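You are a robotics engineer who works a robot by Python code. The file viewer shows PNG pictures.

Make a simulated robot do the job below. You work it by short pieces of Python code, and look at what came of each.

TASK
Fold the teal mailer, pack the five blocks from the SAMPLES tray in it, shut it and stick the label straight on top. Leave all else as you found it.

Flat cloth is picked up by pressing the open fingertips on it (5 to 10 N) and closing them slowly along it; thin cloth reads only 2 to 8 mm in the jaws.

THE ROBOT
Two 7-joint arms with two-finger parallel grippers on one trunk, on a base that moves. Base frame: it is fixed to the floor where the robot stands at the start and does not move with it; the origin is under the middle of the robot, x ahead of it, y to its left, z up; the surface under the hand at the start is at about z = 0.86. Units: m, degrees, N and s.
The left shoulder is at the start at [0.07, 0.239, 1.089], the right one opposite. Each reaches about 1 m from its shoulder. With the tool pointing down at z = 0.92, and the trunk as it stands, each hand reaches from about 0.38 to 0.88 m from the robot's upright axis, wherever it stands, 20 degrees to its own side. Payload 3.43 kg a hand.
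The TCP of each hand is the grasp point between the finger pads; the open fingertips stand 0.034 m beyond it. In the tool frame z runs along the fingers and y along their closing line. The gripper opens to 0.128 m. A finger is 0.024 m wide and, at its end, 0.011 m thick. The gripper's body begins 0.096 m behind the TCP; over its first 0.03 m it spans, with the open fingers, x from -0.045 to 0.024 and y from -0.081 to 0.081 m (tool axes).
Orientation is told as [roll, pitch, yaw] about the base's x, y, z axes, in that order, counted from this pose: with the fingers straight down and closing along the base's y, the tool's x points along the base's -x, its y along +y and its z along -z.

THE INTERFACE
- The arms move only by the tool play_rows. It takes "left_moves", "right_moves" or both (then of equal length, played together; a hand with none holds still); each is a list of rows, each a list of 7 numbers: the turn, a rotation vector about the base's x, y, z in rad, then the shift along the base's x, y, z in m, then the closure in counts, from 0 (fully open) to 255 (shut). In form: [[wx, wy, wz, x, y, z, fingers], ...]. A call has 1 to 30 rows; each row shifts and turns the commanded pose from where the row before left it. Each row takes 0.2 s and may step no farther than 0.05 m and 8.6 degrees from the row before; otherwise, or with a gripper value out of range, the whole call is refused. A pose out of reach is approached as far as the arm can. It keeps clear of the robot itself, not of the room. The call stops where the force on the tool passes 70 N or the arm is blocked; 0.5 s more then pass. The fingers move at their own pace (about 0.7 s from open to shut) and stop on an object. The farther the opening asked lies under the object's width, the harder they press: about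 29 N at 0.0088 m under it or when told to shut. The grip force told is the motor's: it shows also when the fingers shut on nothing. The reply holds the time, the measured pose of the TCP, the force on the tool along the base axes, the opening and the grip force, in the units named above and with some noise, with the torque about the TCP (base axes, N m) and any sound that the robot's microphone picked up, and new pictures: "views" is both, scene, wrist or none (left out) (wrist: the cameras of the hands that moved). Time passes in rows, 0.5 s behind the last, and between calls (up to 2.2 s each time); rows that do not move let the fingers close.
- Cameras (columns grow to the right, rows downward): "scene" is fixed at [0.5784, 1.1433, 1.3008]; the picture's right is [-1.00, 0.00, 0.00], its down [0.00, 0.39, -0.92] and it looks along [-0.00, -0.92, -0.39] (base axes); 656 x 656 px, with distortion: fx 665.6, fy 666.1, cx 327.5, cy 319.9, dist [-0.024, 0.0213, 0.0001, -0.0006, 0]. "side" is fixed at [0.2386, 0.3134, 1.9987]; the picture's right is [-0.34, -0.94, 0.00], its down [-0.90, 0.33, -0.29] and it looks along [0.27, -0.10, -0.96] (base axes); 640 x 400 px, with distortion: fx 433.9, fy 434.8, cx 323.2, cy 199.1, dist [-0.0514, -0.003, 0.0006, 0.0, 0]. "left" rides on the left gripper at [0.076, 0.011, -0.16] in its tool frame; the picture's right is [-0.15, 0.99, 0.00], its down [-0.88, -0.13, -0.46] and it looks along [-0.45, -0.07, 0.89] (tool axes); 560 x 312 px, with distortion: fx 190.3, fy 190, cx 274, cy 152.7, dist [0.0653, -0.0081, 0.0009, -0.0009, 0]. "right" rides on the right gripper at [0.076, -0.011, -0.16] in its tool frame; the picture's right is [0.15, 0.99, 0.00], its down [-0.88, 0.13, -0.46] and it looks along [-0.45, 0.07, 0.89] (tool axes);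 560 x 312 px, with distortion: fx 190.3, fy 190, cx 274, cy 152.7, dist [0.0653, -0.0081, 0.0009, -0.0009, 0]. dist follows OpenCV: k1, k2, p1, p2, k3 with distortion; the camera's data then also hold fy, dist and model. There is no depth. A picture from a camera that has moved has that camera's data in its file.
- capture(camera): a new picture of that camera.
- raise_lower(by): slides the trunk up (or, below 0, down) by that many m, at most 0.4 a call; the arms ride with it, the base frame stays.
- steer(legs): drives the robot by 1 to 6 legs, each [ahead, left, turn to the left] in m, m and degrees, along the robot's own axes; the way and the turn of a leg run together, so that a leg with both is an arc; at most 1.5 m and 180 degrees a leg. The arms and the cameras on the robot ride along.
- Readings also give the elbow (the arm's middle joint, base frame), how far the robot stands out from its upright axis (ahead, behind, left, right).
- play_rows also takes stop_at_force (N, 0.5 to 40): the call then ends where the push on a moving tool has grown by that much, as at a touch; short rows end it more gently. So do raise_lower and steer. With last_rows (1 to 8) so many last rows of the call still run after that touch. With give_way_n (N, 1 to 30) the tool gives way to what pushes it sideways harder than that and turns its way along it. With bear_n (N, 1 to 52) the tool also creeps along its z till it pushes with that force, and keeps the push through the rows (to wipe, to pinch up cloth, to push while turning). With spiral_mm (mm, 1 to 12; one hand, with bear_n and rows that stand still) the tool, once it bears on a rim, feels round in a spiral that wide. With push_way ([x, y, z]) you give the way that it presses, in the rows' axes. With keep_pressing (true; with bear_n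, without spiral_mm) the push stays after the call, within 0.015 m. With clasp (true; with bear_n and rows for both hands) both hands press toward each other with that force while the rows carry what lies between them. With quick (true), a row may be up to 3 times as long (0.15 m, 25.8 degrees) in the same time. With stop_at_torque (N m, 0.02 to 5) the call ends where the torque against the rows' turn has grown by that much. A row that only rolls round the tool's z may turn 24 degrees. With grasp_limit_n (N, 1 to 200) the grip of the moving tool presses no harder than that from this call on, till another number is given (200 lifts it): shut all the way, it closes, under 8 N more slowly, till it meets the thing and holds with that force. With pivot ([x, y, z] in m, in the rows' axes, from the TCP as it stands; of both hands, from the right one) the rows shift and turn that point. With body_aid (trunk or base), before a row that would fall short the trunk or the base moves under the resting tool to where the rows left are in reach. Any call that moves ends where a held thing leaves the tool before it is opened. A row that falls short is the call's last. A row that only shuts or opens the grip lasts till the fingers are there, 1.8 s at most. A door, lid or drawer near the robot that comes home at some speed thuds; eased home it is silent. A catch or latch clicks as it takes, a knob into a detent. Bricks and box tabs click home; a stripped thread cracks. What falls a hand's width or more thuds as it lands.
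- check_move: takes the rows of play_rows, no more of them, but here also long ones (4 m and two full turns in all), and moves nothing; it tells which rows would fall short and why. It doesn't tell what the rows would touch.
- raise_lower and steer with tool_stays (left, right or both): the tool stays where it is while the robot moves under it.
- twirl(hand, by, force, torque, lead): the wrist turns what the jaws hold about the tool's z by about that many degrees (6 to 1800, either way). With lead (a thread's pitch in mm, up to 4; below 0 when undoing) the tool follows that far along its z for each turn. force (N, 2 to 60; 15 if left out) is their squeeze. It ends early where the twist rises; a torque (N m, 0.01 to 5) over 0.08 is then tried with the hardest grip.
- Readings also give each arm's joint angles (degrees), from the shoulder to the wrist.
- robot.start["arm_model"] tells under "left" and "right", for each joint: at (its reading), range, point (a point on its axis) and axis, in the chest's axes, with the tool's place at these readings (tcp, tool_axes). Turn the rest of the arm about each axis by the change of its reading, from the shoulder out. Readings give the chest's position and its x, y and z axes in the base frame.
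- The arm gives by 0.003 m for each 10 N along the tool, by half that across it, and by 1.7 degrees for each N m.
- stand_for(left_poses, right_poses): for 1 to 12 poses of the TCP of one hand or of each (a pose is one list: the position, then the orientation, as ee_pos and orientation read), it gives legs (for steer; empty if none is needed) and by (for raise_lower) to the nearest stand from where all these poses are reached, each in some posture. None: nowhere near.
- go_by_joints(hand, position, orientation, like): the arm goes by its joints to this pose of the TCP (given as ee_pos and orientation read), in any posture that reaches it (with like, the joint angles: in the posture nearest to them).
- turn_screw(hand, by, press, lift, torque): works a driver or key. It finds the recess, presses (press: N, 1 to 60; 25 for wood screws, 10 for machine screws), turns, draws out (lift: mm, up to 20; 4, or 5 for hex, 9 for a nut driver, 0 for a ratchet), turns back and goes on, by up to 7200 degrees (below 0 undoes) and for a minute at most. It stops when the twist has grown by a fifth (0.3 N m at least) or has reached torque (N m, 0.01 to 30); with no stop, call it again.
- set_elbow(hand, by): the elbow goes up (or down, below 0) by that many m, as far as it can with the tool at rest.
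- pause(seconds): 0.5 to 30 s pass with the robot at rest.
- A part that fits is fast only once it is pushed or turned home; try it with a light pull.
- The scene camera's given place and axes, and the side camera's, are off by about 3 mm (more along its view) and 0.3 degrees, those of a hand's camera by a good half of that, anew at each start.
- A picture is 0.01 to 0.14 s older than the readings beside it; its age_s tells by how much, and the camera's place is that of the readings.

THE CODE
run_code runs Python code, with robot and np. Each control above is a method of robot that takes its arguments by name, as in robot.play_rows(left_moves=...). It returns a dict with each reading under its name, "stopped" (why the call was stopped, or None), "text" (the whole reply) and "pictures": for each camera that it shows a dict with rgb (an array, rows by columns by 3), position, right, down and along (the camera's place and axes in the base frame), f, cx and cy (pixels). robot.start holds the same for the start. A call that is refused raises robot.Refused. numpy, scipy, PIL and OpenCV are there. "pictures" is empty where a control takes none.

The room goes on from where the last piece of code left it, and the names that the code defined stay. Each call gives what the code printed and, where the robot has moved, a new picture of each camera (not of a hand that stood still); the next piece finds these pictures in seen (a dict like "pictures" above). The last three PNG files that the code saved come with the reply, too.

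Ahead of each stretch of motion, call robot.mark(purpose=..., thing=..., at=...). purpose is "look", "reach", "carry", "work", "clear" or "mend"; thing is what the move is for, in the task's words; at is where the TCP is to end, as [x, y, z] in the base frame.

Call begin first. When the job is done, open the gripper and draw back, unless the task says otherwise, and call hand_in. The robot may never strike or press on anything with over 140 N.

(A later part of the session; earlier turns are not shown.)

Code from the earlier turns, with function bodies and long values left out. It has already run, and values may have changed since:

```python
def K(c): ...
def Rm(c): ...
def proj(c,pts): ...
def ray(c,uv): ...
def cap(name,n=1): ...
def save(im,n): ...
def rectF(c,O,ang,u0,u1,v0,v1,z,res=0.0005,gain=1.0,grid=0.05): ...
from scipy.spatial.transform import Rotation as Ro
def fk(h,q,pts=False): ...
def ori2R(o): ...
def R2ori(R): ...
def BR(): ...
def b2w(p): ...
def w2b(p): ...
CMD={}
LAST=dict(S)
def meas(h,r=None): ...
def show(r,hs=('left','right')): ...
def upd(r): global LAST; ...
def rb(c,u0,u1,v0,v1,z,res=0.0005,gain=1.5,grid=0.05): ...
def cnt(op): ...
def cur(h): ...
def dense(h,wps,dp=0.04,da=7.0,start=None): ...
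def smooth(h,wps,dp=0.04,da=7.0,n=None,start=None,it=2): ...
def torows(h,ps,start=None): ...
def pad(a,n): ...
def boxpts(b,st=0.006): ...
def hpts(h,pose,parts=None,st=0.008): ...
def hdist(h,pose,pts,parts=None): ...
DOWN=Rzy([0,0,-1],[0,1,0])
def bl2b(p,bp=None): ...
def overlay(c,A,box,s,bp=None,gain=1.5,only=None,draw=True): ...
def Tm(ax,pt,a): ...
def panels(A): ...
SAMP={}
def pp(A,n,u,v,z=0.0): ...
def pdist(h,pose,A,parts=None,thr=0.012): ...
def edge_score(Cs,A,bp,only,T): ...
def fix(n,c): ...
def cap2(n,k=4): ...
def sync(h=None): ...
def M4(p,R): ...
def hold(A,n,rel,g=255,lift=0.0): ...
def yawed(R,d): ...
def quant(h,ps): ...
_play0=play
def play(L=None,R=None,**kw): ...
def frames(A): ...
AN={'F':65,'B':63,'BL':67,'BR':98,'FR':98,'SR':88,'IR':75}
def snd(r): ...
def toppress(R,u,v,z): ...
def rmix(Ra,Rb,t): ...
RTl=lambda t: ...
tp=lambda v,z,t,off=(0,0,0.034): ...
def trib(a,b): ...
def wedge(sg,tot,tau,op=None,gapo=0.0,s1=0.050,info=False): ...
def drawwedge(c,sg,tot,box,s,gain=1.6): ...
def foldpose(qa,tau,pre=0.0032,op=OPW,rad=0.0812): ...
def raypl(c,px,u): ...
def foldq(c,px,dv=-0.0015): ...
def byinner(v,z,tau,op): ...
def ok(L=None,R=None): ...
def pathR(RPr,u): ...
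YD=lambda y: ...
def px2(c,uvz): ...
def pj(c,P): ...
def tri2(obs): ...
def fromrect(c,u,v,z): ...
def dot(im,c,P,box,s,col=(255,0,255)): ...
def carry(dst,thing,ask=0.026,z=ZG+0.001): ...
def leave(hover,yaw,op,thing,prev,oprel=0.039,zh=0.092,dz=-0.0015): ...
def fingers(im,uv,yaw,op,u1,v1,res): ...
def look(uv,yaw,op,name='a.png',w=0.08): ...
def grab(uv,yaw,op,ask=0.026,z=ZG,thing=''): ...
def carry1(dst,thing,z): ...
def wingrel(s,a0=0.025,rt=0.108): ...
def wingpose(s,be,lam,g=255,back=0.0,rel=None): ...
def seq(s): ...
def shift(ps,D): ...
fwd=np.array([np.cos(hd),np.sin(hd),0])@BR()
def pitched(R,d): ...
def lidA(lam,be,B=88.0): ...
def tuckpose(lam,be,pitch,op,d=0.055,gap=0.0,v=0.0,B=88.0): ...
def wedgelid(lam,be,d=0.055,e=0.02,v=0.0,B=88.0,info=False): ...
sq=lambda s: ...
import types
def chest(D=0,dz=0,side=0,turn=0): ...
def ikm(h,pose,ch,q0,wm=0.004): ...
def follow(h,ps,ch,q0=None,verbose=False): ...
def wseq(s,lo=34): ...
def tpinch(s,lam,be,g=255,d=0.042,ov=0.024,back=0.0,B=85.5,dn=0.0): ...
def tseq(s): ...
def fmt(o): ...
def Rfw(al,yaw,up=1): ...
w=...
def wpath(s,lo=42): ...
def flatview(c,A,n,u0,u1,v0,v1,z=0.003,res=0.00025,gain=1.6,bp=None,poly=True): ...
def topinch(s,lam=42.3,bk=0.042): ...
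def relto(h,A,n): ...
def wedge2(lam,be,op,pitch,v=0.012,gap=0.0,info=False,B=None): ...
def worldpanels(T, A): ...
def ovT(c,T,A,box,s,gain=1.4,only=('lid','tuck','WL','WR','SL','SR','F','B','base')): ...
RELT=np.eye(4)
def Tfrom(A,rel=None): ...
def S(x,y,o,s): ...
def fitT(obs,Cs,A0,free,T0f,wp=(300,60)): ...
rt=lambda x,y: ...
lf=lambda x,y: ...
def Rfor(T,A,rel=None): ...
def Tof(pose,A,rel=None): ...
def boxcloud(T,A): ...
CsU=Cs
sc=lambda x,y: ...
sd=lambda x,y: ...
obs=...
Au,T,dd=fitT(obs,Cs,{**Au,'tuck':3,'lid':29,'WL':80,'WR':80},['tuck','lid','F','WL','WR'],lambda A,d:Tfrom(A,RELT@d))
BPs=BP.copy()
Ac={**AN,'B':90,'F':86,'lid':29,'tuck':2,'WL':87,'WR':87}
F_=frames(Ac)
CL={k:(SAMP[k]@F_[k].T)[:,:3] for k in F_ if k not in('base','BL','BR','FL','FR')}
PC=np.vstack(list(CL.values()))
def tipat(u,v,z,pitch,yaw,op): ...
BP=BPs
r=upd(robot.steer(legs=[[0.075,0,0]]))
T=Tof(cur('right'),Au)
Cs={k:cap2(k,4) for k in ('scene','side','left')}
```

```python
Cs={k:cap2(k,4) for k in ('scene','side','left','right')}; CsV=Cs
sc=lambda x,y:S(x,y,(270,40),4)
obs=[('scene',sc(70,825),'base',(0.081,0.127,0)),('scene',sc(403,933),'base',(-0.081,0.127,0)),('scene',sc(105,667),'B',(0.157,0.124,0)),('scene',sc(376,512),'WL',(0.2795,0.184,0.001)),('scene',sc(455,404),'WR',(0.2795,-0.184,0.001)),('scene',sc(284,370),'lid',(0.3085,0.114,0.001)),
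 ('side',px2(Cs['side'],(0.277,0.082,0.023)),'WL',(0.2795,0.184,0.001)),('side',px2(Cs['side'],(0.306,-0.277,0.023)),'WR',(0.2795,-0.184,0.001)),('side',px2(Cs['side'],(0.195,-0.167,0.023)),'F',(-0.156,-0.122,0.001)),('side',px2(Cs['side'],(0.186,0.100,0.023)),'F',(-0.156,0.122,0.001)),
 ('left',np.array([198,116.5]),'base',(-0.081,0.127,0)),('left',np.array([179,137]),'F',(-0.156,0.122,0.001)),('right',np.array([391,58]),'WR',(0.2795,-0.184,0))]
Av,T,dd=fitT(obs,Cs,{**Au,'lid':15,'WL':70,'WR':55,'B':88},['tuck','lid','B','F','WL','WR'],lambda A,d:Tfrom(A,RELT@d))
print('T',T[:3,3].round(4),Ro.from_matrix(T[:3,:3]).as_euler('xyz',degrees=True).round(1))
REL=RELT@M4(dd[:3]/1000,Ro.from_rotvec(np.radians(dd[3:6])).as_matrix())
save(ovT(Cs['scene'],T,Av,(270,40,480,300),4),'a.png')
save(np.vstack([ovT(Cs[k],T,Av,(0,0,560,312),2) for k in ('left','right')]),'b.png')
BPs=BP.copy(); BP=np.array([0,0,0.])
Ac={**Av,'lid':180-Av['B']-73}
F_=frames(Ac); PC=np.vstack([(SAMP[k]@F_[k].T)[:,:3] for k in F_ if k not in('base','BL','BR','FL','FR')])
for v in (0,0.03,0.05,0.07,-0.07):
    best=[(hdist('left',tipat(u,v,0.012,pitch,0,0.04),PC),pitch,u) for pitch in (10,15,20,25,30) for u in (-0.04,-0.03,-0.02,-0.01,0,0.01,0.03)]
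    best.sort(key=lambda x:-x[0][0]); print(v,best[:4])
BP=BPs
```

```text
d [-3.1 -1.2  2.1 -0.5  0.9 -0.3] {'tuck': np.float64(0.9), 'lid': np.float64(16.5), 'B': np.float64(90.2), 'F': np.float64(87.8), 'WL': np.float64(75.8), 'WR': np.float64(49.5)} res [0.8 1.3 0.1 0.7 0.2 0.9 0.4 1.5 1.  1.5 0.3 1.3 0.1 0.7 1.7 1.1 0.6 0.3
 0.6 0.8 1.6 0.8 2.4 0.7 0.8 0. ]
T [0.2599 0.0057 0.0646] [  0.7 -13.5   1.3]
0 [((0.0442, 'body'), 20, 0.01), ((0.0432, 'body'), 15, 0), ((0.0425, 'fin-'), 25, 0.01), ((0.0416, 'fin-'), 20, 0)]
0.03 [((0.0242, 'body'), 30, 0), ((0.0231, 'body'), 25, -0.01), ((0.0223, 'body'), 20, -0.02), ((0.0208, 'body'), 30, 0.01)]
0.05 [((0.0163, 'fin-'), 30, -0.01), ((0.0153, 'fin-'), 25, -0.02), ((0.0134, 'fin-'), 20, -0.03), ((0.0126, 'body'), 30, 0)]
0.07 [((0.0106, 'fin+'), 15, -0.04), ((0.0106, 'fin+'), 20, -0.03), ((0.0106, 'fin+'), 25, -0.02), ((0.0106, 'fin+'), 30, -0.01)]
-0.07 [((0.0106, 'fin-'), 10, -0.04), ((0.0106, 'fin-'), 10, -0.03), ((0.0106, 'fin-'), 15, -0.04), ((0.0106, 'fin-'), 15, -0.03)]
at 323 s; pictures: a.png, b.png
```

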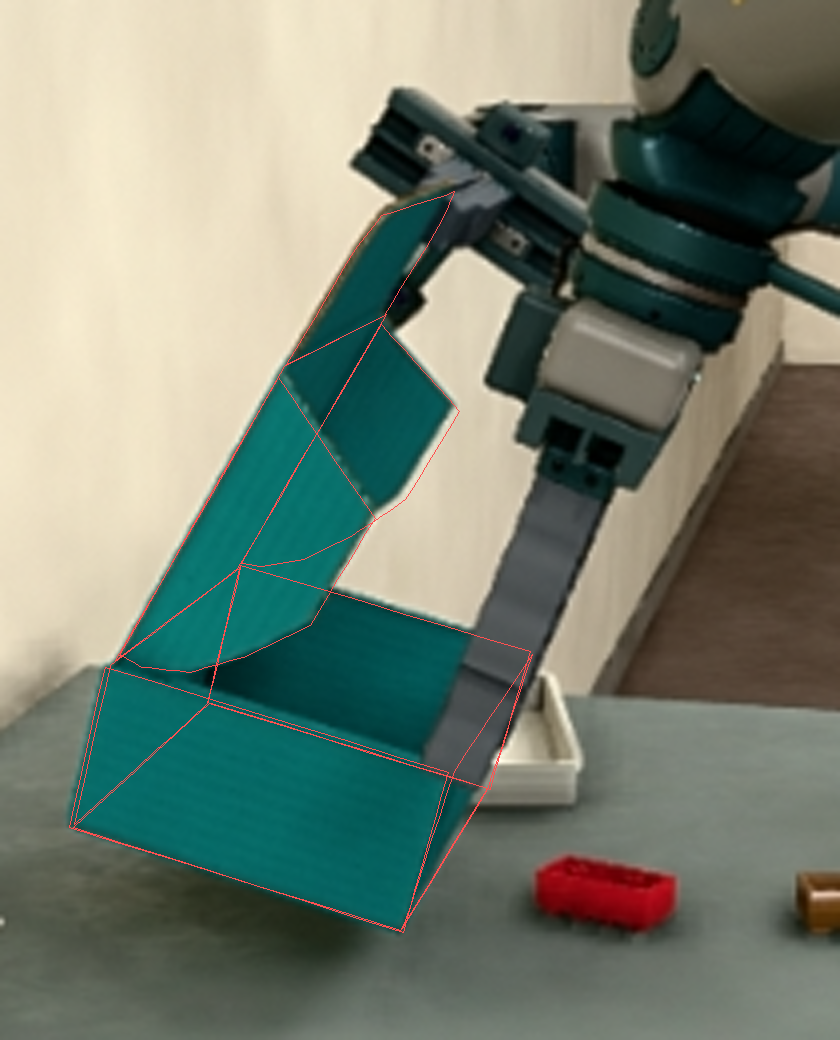

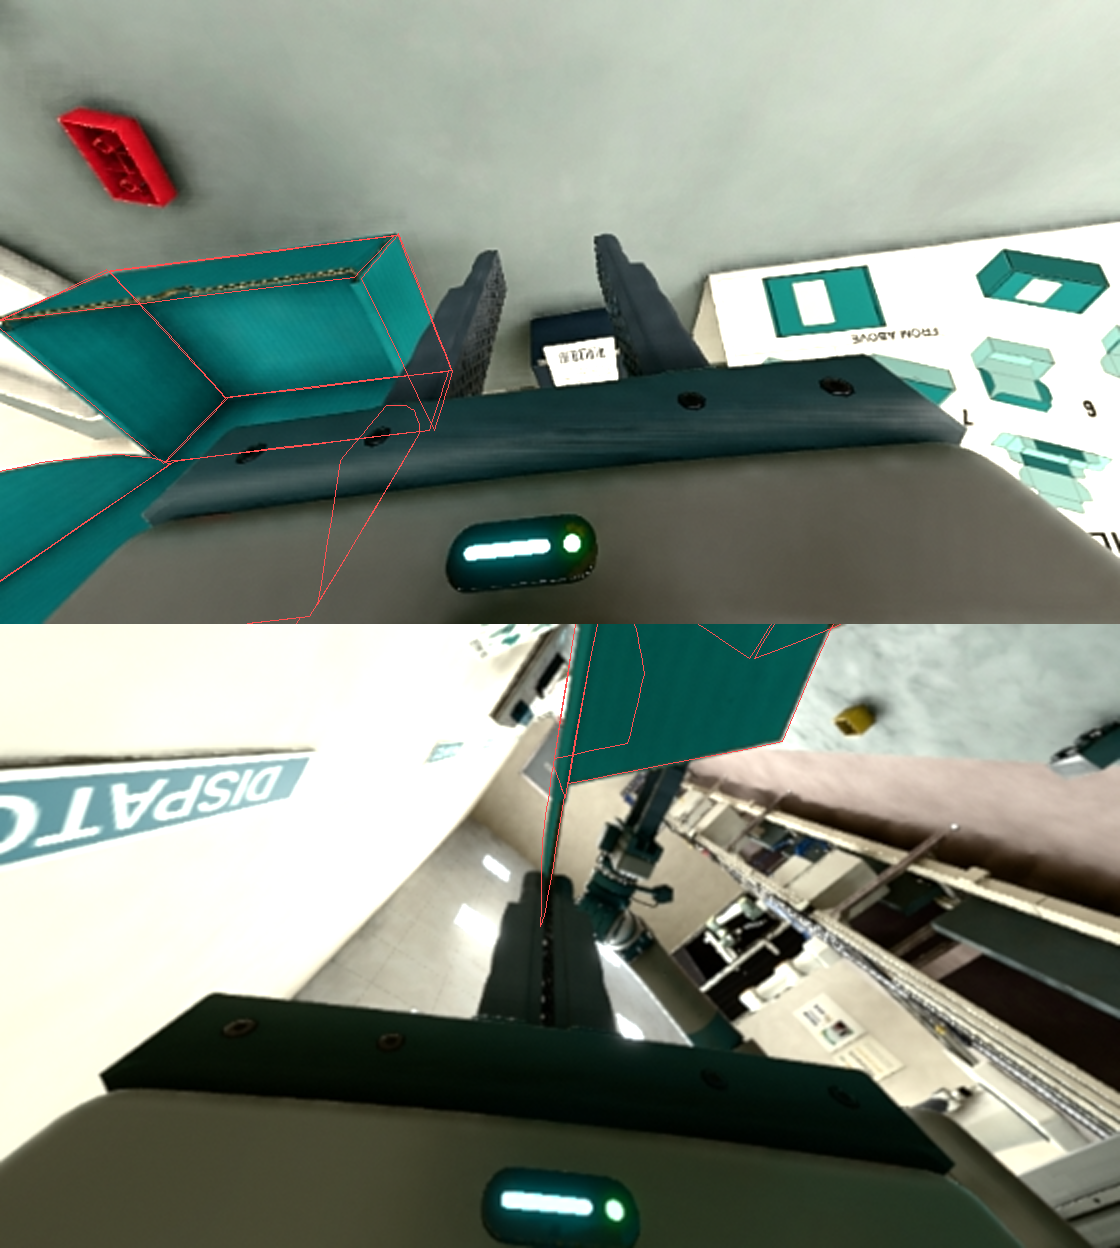

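```python
Tl=lambda z:M4([0.24,0.005,z],Ro.from_euler('z',2.0,degrees=True).as_matrix())
R1=Rfor(Tl(0.012),Av); R0=Rfor(Tl(-0.005),Av)
Rp=dense('right',[R1],dp=0.015,da=3)
print([boxcloud(Tof(b,Av),Av)[:,2].min().round(3) for b in Rp])
hov=tipat(-0.048-0.012,0.311,0.062,25,6,0.055)
Lp=smooth('left',[hov],n=len(Rp))
n=max(len(Lp),len(Rp)); o=ok(pad(Lp,n),pad(Rp,n)+[R0]); print(n,o); assert o[0]
robot.mark(purpose='mend',thing='set the mailer down on the table',at=[float(x) for x in b2w(R0[0])])
r=play(L=Lp,R=Rp)
CMD['right']=meas('right')
r=play(R=dense('right',[R0],dp=0.004),stop_at_force=3)
Cs={k:cap2(k,4) for k in ('scene','side','left','right')}
T=Tof((w2b(meas('right')[0]),BR().T@meas('right')[1]),Av); print('T',T[:3,3].round(4),Ro.from_matrix(T[:3,:3]).as_euler('xyz',degrees=True).round(1))
save(ovT(Cs['scene'],T,Av,(270,80,480,340),4),'a.png')
save(ovT(Cs['side'],T,Av,(380,90,560,220),6,gain=1.8),'b.png')
save(rb(Cs['left'],-0.11,0.01,0.25,0.37,0.023,res=0.00015,gain=1.2,grid=0.01),'c.png')
```

```text
[np.float64(0.038), np.float64(0.031), np.float64(0.025), np.float64(0.019), np.float64(0.013)]
6 (True, 'every row is in reach')
t 326.0 stopped: None
Traceback (most recent call last):
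  File "code9", line 47, in play
    if not quiet or r['stopped']: show(r,list(d))
                                  ~~~~^^^^^^^^^^^
  File "code7", line 11, in show
    p,R=meas(h,r); Rb=BR().T@R
        ~~~~^^^^^
  File "code7", line 5, in meas
    return np.array(r[h+'_ee_pos']),ori2R(r[h+'_orientation'])
                                    ~~~~~^^^^^^^^^^^^^^^^^^^^^
  File "code5", line 3, in ori2R
    def ori2R(o): return Ro.from_euler('xyz',o,degrees=True).as_matrix()@R0
                         ~~~~~~~~~~~~~~~~~~~~~~~~~~~~~~~~~~~~~~~~~~~~~~~^~~
ValueError: setting an array element with a sequence. The requested array has an inhomogeneous shape after 1 dimensions. The detected shape was (3,) + inhomogeneous part.
at 326 s; pictures: scene, right, left, side
```

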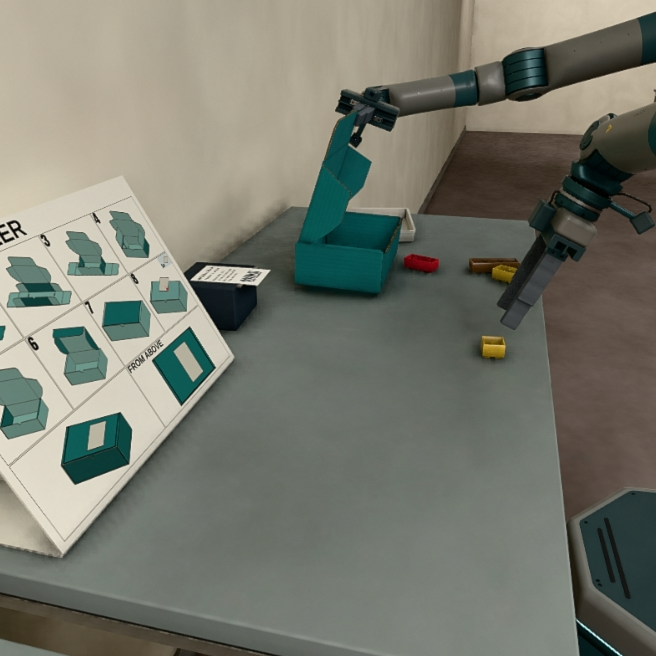

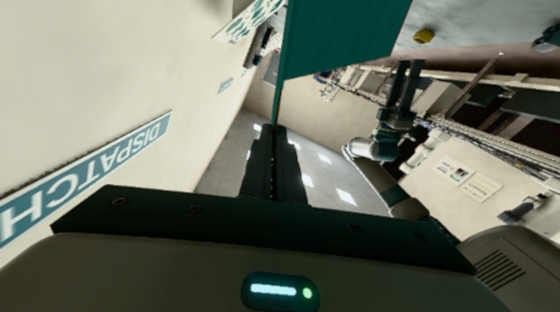

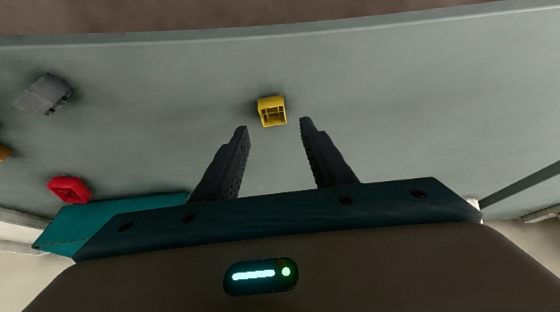

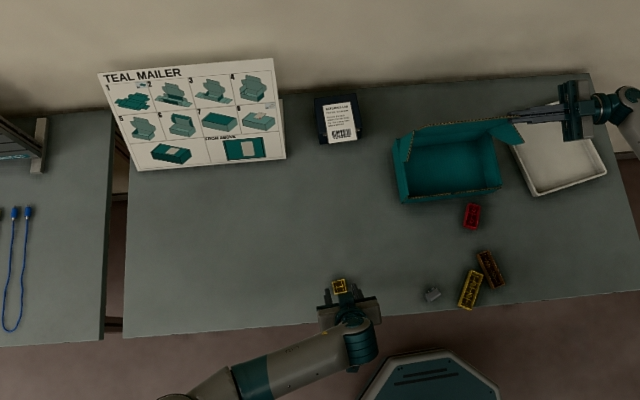

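```python
Rdn=R0; R0=np.diag([-1.,1,-1])
core=[ori2R,R2ori,proj,ray,cap,cap2,fix,rectF,rb,frames,panels,Tm,pdist,hdist,hpts,boxpts,edge_score,fk,_play0,torows,quant,sync,meas,cur,show,pp,hold,lidA,K,Rm]
used=set()
import builtins
def nm(c):
    s=set(c.co_names)
    for k in c.co_consts:
        if hasattr(k,'co_names'): s|=nm(k)
    return s
for f in core: used|={n for n in nm(f.__code__) if n in globals() and not callable(globals()[n]) and not isinstance(globals()[n],types.ModuleType)}
print({n:type(globals()[n]).__name__ for n in used})
show(LAST)
CMD['right']=meas('right'); CMD['left']=meas('left')
r=play(R=dense('right',[Rdn],dp=0.004),stop_at_force=3)
Cs={k:cap2(k,4) for k in ('scene','side','left','right')}
T=Tof((w2b(meas('right')[0]),BR().T@meas('right')[1]),Av); print('T',T[:3,3].round(4),Ro.from_matrix(T[:3,:3]).as_euler('xyz',degrees=True).round(1))
save(ovT(Cs['scene'],T,Av,(270,80,480,340),4),'a.png')
save(ovT(Cs['side'],T,Av,(380,90,560,220),6,gain=1.8),'b.png')
save(rb(Cs['left'],-0.11,0.01,0.25,0.37,0.023,res=0.00015,gain=1.2,grid=0.01),'c.png')
```

```text
{'T': 'ndarray', 'AM': 'dict', 'GR': 'dict', 'WOFF': 'dict', 'HV': 'float', 'FREE': 'dict', 'BA': 'float64', 'HU': 'float', 'EV': 'float', 'XS': 'ndarray', 'AN': 'dict', 'BO': 'ndarray', 'H': 'float', 'robot': 'Robot', 'R0': 'ndarray', 'dV': 'ndarray', 'CMD': 'dict', 'POLY': 'dict', 'HZ': 'float', 'c_': 'ndarray', 'ZT': 'float', 'WAX': 'dict', 'SAMP': 'dict', 'LAST': 'dict', 'BP': 'ndarray'}
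t 326.0 stopped: None
  left p [-0.0757  0.3091  0.0946] z [ 0.42   0.043 -0.906] y [-0.106  0.994 -0.002] dmm [-1.4 -0.4  1.8] F [ 0.6 -0.2  0.1] M [-0.02 -0.04 -0.04] op 0.0551 gf 0.2 q [  73   62 -106  134   35  -71   87]
  right p [ 0.2624 -0.1143  0.2927] z [-0.036  0.999 -0.017] y [-0.949 -0.039 -0.312] dmm [-1.6 -1.2  2.8] F [0.6 0.6 0.1] M [-0.14  0.02 -0.02] op 0.0019 gf 28.9 q [ 70  25 -71  34 -18  81  62]
   ["left joints allow a turn about the tool's z of: [280.0, -100.0]", "right joints allow a turn about the tool's z of: [120.0, -240.0]"]
t 327.8 stopped: stopped in row 5 (right hand): the force on the tool changed by as much as was asked; the commanded pose now lies on the row's line, as far along as the tool got
  right p [ 0.2649 -0.1124  0.2772] z [-0.042  0.999 -0.011] y [-0.952 -0.043 -0.304] dmm [0.9 0.7 4.3] F [-0.2  0.1  0.5] M [0.19 0.01 0.06] op 0.0019 gf 28.8 q [ 70  22 -71  27 -18  84  60]
   ["right joints allow a turn about the tool's z of: [120.0, -240.0]", "stopped in row 5 (right hand): the force on the tool changed by as much as was asked; the commanded pose now lies on the row's line, as far along as the tool got"]
T [0.2394 0.0075 0.0003] [0.4 0.2 2.2]
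at 328 s; pictures: scene, right, side, a.png, b.png, c.png
```

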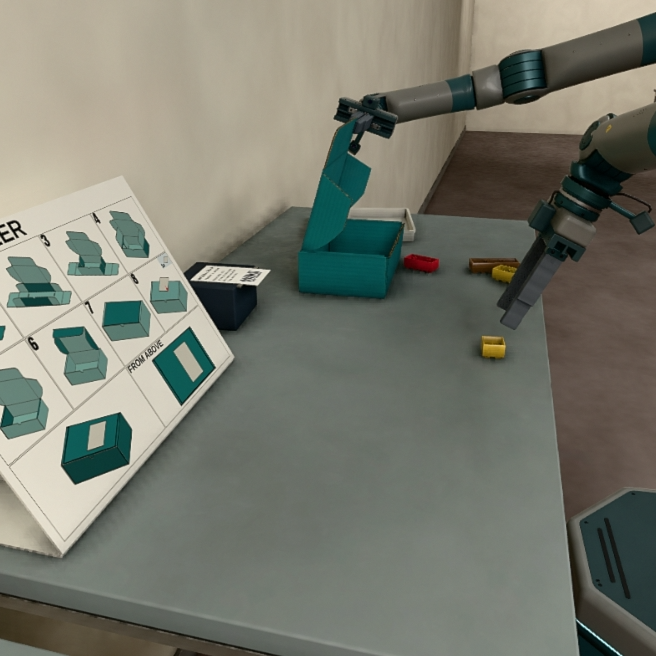

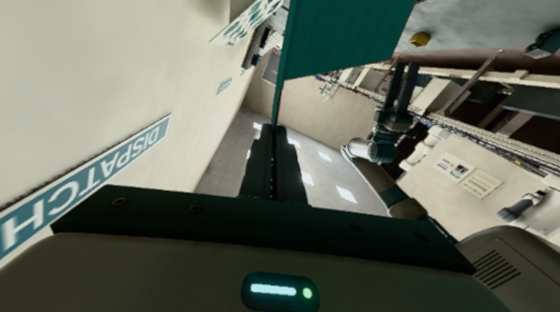

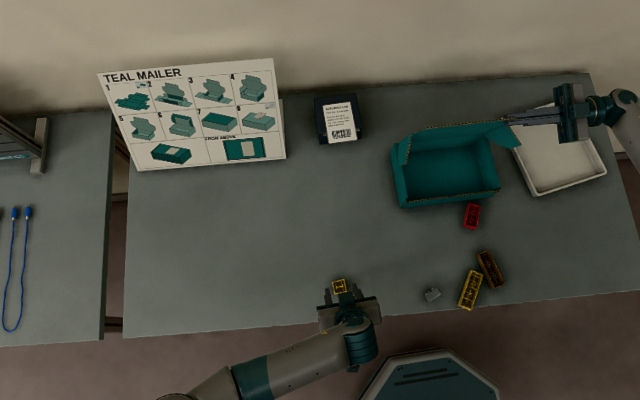

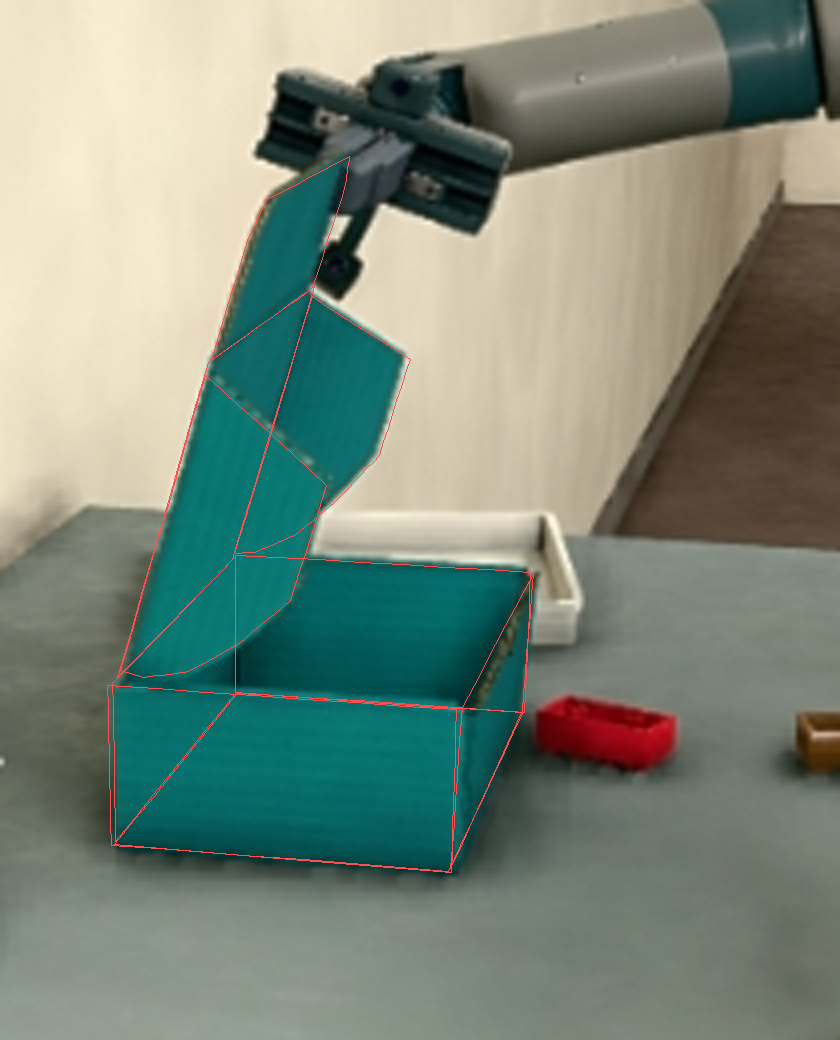

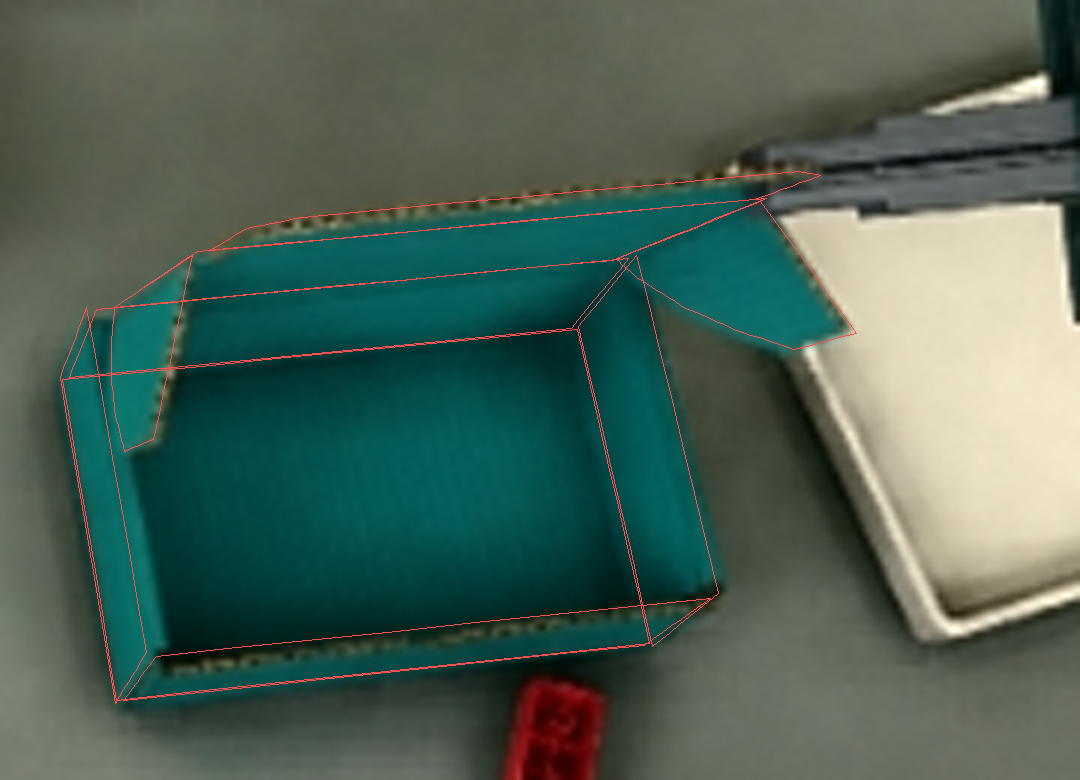

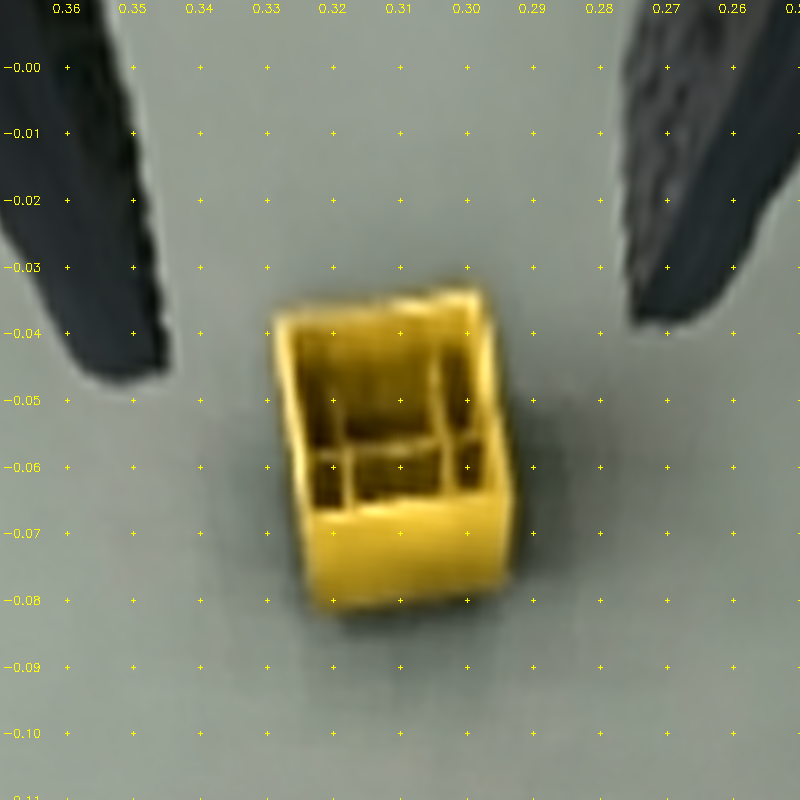

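```python
BP=np.array([0.2388,0.0072,2.2]); Ap={**Av,'F':86}
F_=frames(Ap); PCl=np.vstack([(SAMP[k]@F_[k].T)[:,:3] for k in F_ if k not in('base','BL','BR','FL','FR')])
PCw=np.vstack([bl2b(PCl),hpts('right',cur('right'),st=0.008)])
def loc(u,v,z,pitch,yaw,op):
    q=bl2b([u,v,z]); return tipat(q[0],q[1],q[2],pitch,yaw+BP[2],op)
def blockdist(pose,hl,off,pitch,hh=0.023):
    """distance of the held block (half length hl, centre off ahead of the fingertips) to the box"""
    p,R,_=pose; tip=p+0.034*R[:,2]; y=R[:,1]; x=np.cross(y,[0,0,1]); x/=np.linalg.norm(x)
    q=PCw-(tip+x*off+[0,0,hh/2-0.009]); q=np.c_[q@x,q@y,q[:,2]]; d=np.abs(q)-[hl,0.016,hh/2]
    return float((np.linalg.norm(np.maximum(d,0),axis=1)+np.minimum(d.max(1),0)).min())
def waycl(u,v,pitch,yaw,hl,off,du,op=0.04):
    ws=[loc(u-du*(s**1.5),v,0.012+0.098*s,pitch,yaw,op) for s in np.linspace(0,1,6)]
    return round(min(hdist('left',w,PCw)[0] for w in ws),4),round(min(blockdist(w,hl,off,pitch) for w in ws),4)
for nm_,hl,offs,vs,us in (('small',0.016,(0,),(-0.066,),(0.02,0.01,-0.02,-0.03)),('red',0.032,(0,0.012),(0.066,),(-0.02,-0.01,0)),('long',0.048,(0,0.015),(0.021,-0.022),(-0.01,0,0.01))):
  for v in vs:
    for u in us:
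        b=[(min(*(w:=waycl(u,v,pi,ya,hl,off,du))),w,pi,ya,off,du) for pi in ((25,) if nm_=='small' else (20,25,30)) for ya in ((0,) if nm_=='long' else (0,15*np.sign(v))) for off in offs for du in (0.0,0.02,0.035)]
        b.sort(key=lambda x:-x[0]); print(nm_,u,v,[x[1:] for x in b[:2]],'| yaw0',[x[1:] for x in b if x[3]==0][0])
```

```text
small 0.02 -0.066 [((0.0178, 0.033), 25, np.float64(-15.0), 0, 0.02), ((0.0178, 0.033), 25, np.float64(-15.0), 0, 0.035)] | yaw0 ((0.006, 0.0366), 25, 0, 0, 0.035)
small 0.01 -0.066 [((0.0178, 0.033), 25, np.float64(-15.0), 0, 0.02), ((0.0178, 0.033), 25, np.float64(-15.0), 0, 0.035)] | yaw0 ((0.0123, 0.0366), 25, 0, 0, 0.035)
small -0.02 -0.066 [((0.0146, 0.0366), 25, 0, 0, 0.0), ((0.0146, 0.0347), 25, 0, 0, 0.02)] | yaw0 ((0.0146, 0.0366), 25, 0, 0, 0.0)
small -0.03 -0.066 [((0.0085, 0.0335), 25, 0, 0, 0.0), ((0.0085, 0.0247), 25, 0, 0, 0.02)] | yaw0 ((0.0085, 0.0335), 25, 0, 0, 0.0)
red -0.02 0.066 [((0.0167, 0.0245), 20, np.float64(15.0), 0, 0.0), ((0.0167, 0.0258), 20, np.float64(15.0), 0.012, 0.0)] | yaw0 ((0.0146, 0.0275), 25, 0, 0, 0.0)
red -0.01 0.066 [((0.0177, 0.0289), 25, np.float64(15.0), 0, 0.0), ((0.0177, 0.0257), 25, np.float64(15.0), 0, 0.02)] | yaw0 ((0.0146, 0.0366), 30, 0, 0, 0.0)
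red 0 0.066 [((0.0188, 0.0289), 30, np.float64(15.0), 0, 0.0), ((0.0188, 0.0289), 30, np.float64(15.0), 0, 0.02)] | yaw0 ((0.0104, 0.0279), 30, 0, 0, 0.035)
long -0.01 0.021 [((0.0271, 0.0264), 20, 0, 0.015, 0.02), ((0.0266, 0.0264), 25, 0, 0.015, 0.02)] | yaw0 ((0.0271, 0.0264), 20, 0, 0.015, 0.02)
long 0 0.021 [((0.0246, 0.0227), 20, 0, 0, 0.02), ((0.0277, 0.0227), 25, 0, 0, 0.02)] | yaw0 ((0.0246, 0.0227), 20, 0, 0, 0.02)
long 0.01 0.021 [((0.0224, 0.0214), 20, 0, 0, 0.02), ((0.0232, 0.0214), 20, 0, 0, 0.035)] | yaw0 ((0.0224, 0.0214), 20, 0, 0, 0.02)
long -0.01 -0.022 [((0.0345, 0.0264), 20, 0, 0.015, 0.02), ((0.0266, 0.0264), 25, 0, 0.015, 0.02)] | yaw0 ((0.0345, 0.0264), 20, 0, 0.015, 0.02)
long 0 -0.022 [((0.0395, 0.0227), 20, 0, 0, 0.02), ((0.0357, 0.0227), 25, 0, 0, 0.02)] | yaw0 ((0.0395, 0.0227), 20, 0, 0, 0.02)
long 0.01 -0.022 [((0.0301, 0.0214), 20, 0, 0, 0.02), ((0.0381, 0.0214), 20, 0, 0, 0.035)] | yaw0 ((0.0301, 0.0214), 20, 0, 0, 0.02)
at 328 s; pictures: none, as the robot has not moved
```

```python
LAY={'small yellow':(0.054,0.010,25,0,0.016,-0.003,0.045),'grey':(0.056,-0.040,25,-10,0.012,-0.002,0.045),'red':(-0.004,-0.002,25,0,0.032,-0.002,0.02),'long yellow':(-0.014,0.056,27,10,0.048,0.013,0.015),'brown':(-0.016,-0.061,25,-12,0.048,0.010,0.012)}
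for k,(u,v,pi,ya,hl,off,du) in LAY.items(): print(k,waycl(u,v,pi,ya,hl,off,du),hdist('left',loc(u,v,0.012,pi,ya,0.04),PCw),ok(L=[loc(u-du,v,0.11,pi,ya,0.03),loc(u,v,0.014,pi,ya,0.03)])[0])
save(np.hstack([rb(Cs['left'],-0.13,-0.03,0.02,0.13,0.032,res=0.00015,gain=1.6,grid=0.01),rb(Cs['side'],-0.13,-0.03,0.02,0.13,0.032,res=0.00015,gain=1.6,grid=0.01)]),'a.png')
save(rb(Cs['side'],-0.14,0.18,-0.13,0.04,0.023,res=0.00025,gain=1.6,grid=0.01),'b.png')
```

```text
small yellow (0.0146, 0.0124) (0.0146, 'tip-') True
grey (0.0008, 0.0109) (0.0025, 'body') True
red (0.0321, 0.0327) (0.0321, 'fin-') True
long yellow (0.0147, 0.023) (0.0147, 'fin+') True
brown (0.015, 0.02) (0.015, 'fin-') True
at 328 s; pictures: scene, side, a.png, b.png
```

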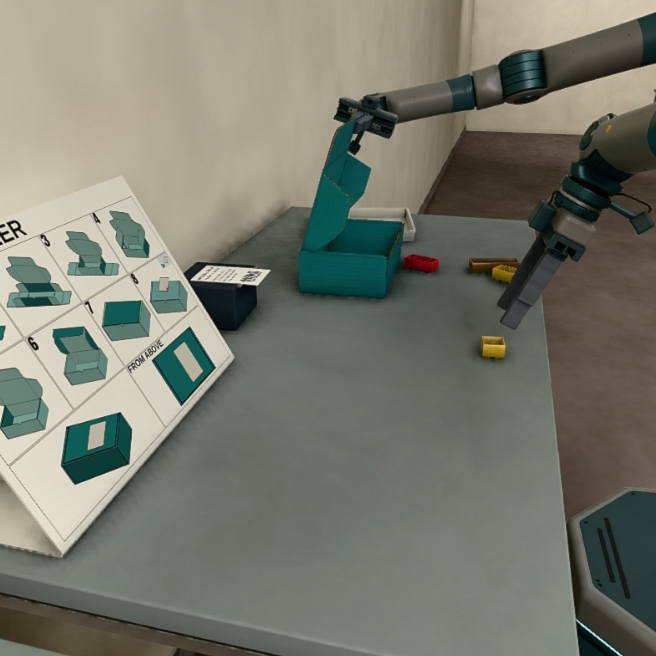

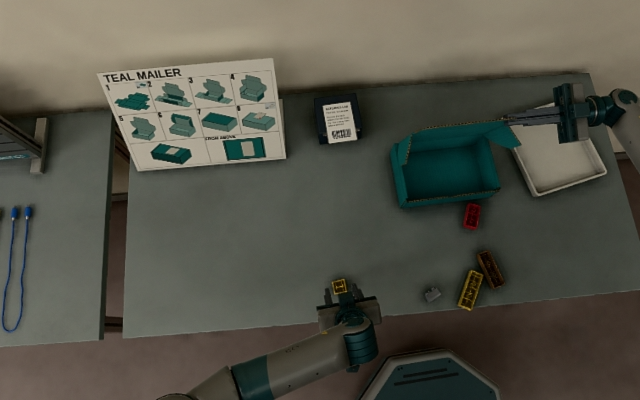

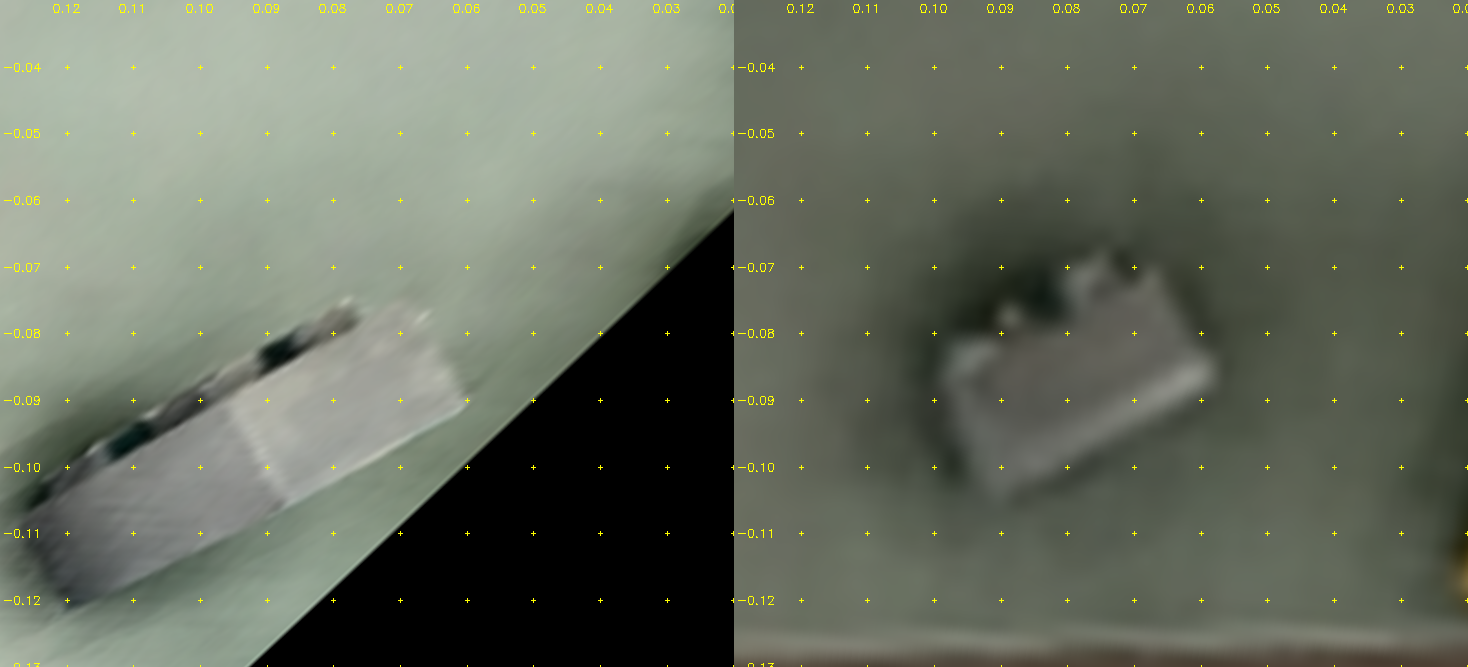

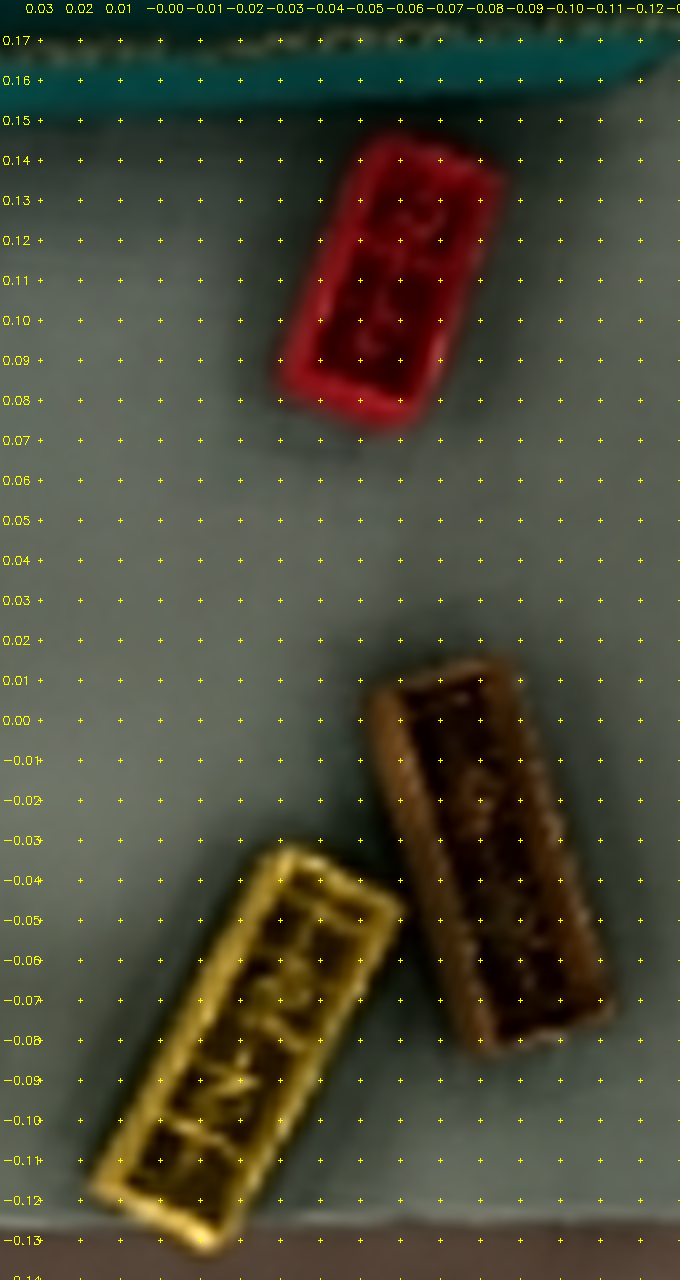

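```python
b=[(min(*(w:=waycl(u,v,pi,ya,0.012,-0.002,du))),w,u,v,pi,ya,du) for u in (0.046,0.052) for v in (-0.032,) for pi in (25,30,35) for ya in (-10,-20) for du in (0.05,0.065)]
b.sort(key=lambda x:-x[0]); print(b[:6])
LAY['small yellow']=(0.054,0.018,25,0,0.016,-0.003,0.052); print(waycl(*LAY['small yellow']))
ZP=0.0105
def hand_ok(ps,thr=0.008):
    d=min(hdist('left',w,PCw)[0] for w in ps); o=ok(L=ps); print(len(ps),'clear',d,o); assert d>thr and o[0]
def pickL(name,c,yaw,op=0.052):
    u,v,pi,ya,hl,off,du=LAY[name]; CMD['left']=meas('left')
    t=np.array(c)-off*np.array([np.cos(np.radians(yaw)),np.sin(np.radians(yaw))])
    a=tipat(t[0]-0.003,t[1],0.036,pi,yaw,op); b=tipat(t[0],t[1],0.018,pi,yaw,op); c_=tipat(t[0],t[1],ZP,pi,yaw,op)
    robot.mark(purpose='mend',thing='pick up the fallen %s block'%name,at=[float(x) for x in b2w(c_[0])])
    r=play(L=[a,b,c_,c_,(c_[0],c_[1],cnt(0.026)),(c_[0],c_[1],cnt(0.026))]); snd(r)
    assert not r['stopped'] and 0.028<r['left_opening']<0.036
    return r
def carryL(name,via=()):
    u,v,pi,ya,hl,off,du=LAY[name]; p,R,g=cur('left'); G=lambda w:(w[0],w[1],g)
    ent=G(loc(u-du,v,0.112,pi,ya,0)); pre=G(loc(min(u-du,-0.02)-0.06,v*0.8,0.122,pi,ya,0)); mid=G(loc(u-du*0.45,v,0.065,pi,ya,0))
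    f=[(p+[0,0,0.025],R,g)]
    ps=f+smooth('left',[(p+[0,0,0.07],R,g)]+[(np.array(w),rmix(R,ent[1],0.6),g) for w in via]+[pre,ent,mid],dp=0.042,start=f[0],it=1)
    hand_ok(ps); bd=min(blockdist(w,hl,off,pi) for w in ps[3:]); print('block',round(bd,4)); assert bd>0.006
    robot.mark(purpose='mend',thing='put the %s block back in the mailer'%name,at=[float(x) for x in b2w(loc(u,v,0.0145,pi,ya,0)[0])])
    r=play(L=ps); snd(r); CMD['left']=meas('left'); return r
r=pickL('small yellow',(-0.0508,0.3112),7)
r=carryL('small yellow',via=[(0.03,0.15,0.16)])
show(r,['right'])
```

```text
[(0.0185, (0.0185, 0.0208), 0.046, -0.032, 35, -10, 0.05), (0.0185, (0.0185, 0.0208), 0.046, -0.032, 35, -10, 0.065), (0.0179, (0.0179, 0.0208), 0.046, -0.032, 30, -10, 0.05), (0.0179, (0.0179, 0.0208), 0.046, -0.032, 30, -10, 0.065), (0.0138, (0.0138, 0.0186), 0.046, -0.032, 35, -20, 0.05), (0.0138, (0.0138, 0.0186), 0.046, -0.032, 35, -20, 0.065)]
(0.0146, 0.0124)
t 329.6 stopped: None
  left p [-0.0619  0.3112  0.0414] z [ 0.417  0.048 -0.908] y [-0.122  0.992 -0.003] dmm [0.1 1.4 0.1] F [ 0.2 -0.   0. ] M [-0.04 -0.01 -0.03] op 0.0314 gf 16.2 q [  67   59 -106  127   30  -67   88]
   ["left joints allow a turn about the tool's z of: [280.0, -190.0]"]
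14 clear 0.0211 (True, 'every row is in reach')
block 0.0328
t 333.0 stopped: None
  left p [0.2525 0.0248 0.0958] z [ 0.425  0.016 -0.905] y [-0.037  0.999  0.   ] dmm [-1.8 -1.  -0. ] F [-0.5 -0.7 -0.3] M [-0.01 -0.   -0.02] op 0.0314 gf 16.2 q [ 77   7 -96  63  58 -64  64]
   ["left joints allow a turn about the tool's z of: [240.0, -150.0]"]
t 333.0 stopped: None
  right p [ 0.2648 -0.114   0.2768] z [-0.045  0.999 -0.012] y [-0.952 -0.047 -0.302] dmm [-0.2 -1.6 -0.4] F [0.4 0.  0.8] M [ 0.22  0.06 -0.01] op 0.0019 gf 29.0 q [ 70  23 -71  28 -18  84  61]
   ["left joints allow a turn about the tool's z of: [240.0, -150.0]"]
at 333 s; pictures: scene, left, side
```

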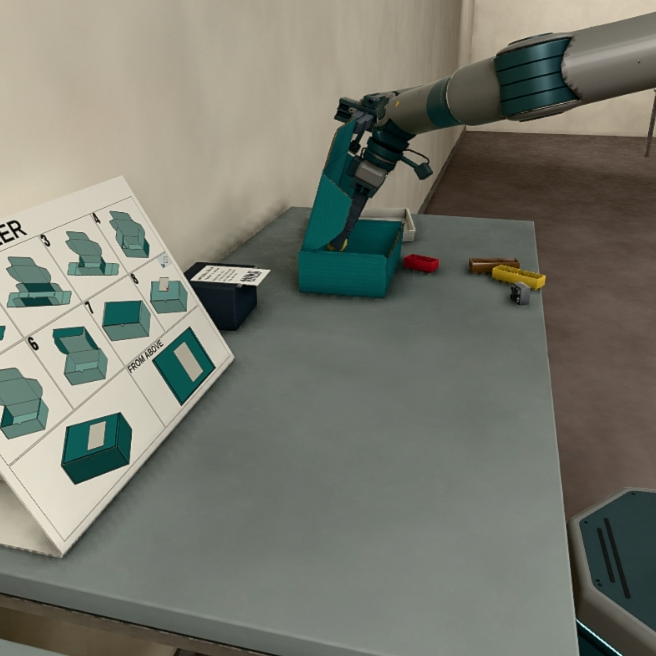

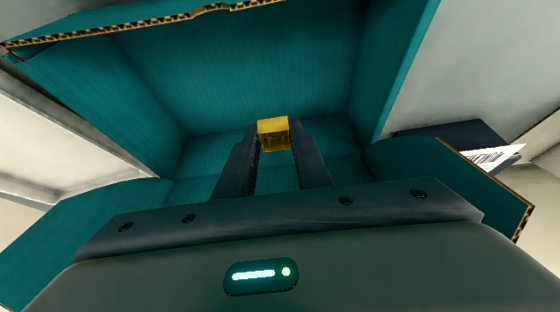

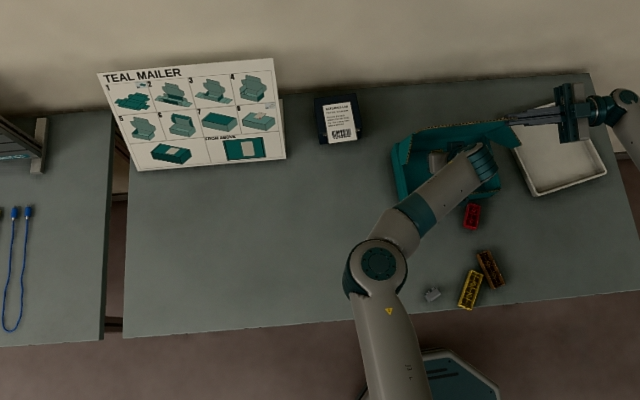

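```python
LAY['grey']=(0.048,-0.033,30,-10,0.012,-0.002,0.05); LAY['red']=(-0.010,-0.001,25,0,0.032,-0.002,0.018); LAY['brown']=(-0.014,-0.063,25,-15,0.048,0.008,0.012)
def putL(name,nxt=None,c=None,yaw=None,op=0.052,end=None):
    u,v,pi,ya,hl,off,du=LAY[name]; p,R,g=cur('left'); G=lambda w:(w[0],w[1],g); zf=ZP+0.0035
    dn=[G(loc(u-du*0.12,v,0.036,pi,ya,0)),G(loc(u,v,0.02,pi,ya,0)),G(loc(u,v,zf,pi,ya,0)),G(loc(u,v,zf,pi,ya,0)),loc(u,v,zf,pi,ya,0.0395)]
    up=[loc(u-du*0.2,v,0.042,pi,ya,0.0395)]
    W=[loc(u-du,v,0.112,pi,ya,0.0395),loc(min(u-du,-0.02)-0.065,v*0.8,0.12,pi,ya,op)]
    if nxt:
        p2,o2=LAY[nxt][2],LAY[nxt][5]; t=np.array(c)-o2*np.array([np.cos(np.radians(yaw)),np.sin(np.radians(yaw))])
        W+=[tipat(min(t[0]+0.03,0.105),t[1],0.10,p2,yaw,op),tipat(t[0]-0.008,t[1],0.062,p2,yaw,op)]
    else: W+=end
    ps=up+smooth('left',W,dp=0.042,start=up[0],it=1); hand_ok(dn+ps)
    r=play(L=dn); snd(r); assert not r['stopped'] and r['left_opening']>0.036
    robot.mark(purpose='mend' if nxt else 'clear',thing=('reach for the fallen %s block'%nxt) if nxt else 'the %s block'%name,at=[float(x) for x in b2w(ps[-1][0])])
    r=play(L=ps); snd(r); return r
def lookL(c,yaw,z=0.023,w=0.065,name='a.png',op=0.052):
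    cl=cap2('left',5); res=0.00016
    save(fingers(rb(cl,c[0]-w,c[0]+w,c[1]-w,c[1]+w,z,res=res,gain=1.4,grid=0.01),c,yaw,op,c[0]+w,c[1]+w,res),name); return cl
r=putL('small yellow','grey',(-0.089,0.077),28)
cl=lookL((-0.089,0.077),28,z=0.032)
save(overlay(cap2('side',3),Ap,(380,90,560,220),5,gain=1.8,only=['F','SL','SR','base']),'b.png')
```

```text
17 clear 0.0147 (True, 'every row is in reach')
t 334.8 stopped: None
  left p [0.2781 0.0281 0.0428] z [ 0.416  0.02  -0.909] y [-0.042  0.999  0.003] dmm [ 0.4  1.4 -2. ] F [-0.4  0.1  0.5] M [ 0.02 -0.02  0.  ] op 0.0395 gf 0.0 q [ 72   1 -95  47  59 -58  55]
   ["left joints allow a turn about the tool's z of: [230.0, -130.0]"]
t 338.5 stopped: None
  left p [-0.1095  0.0691  0.0909] z [ 0.436  0.235 -0.869] y [-0.47   0.883  0.003] dmm [ 0.7 -0.9 -0.5] F [0.1 1.2 0. ] M [ 0.01  0.03 -0.01] op 0.0516 gf 0.1 q [  76   13 -114  130   45 -104  146]
   ["left joints allow a turn about the tool's z of: [350.0, -40.0]"]
at 338 s; pictures: scene, left, side, a.png, b.png
```

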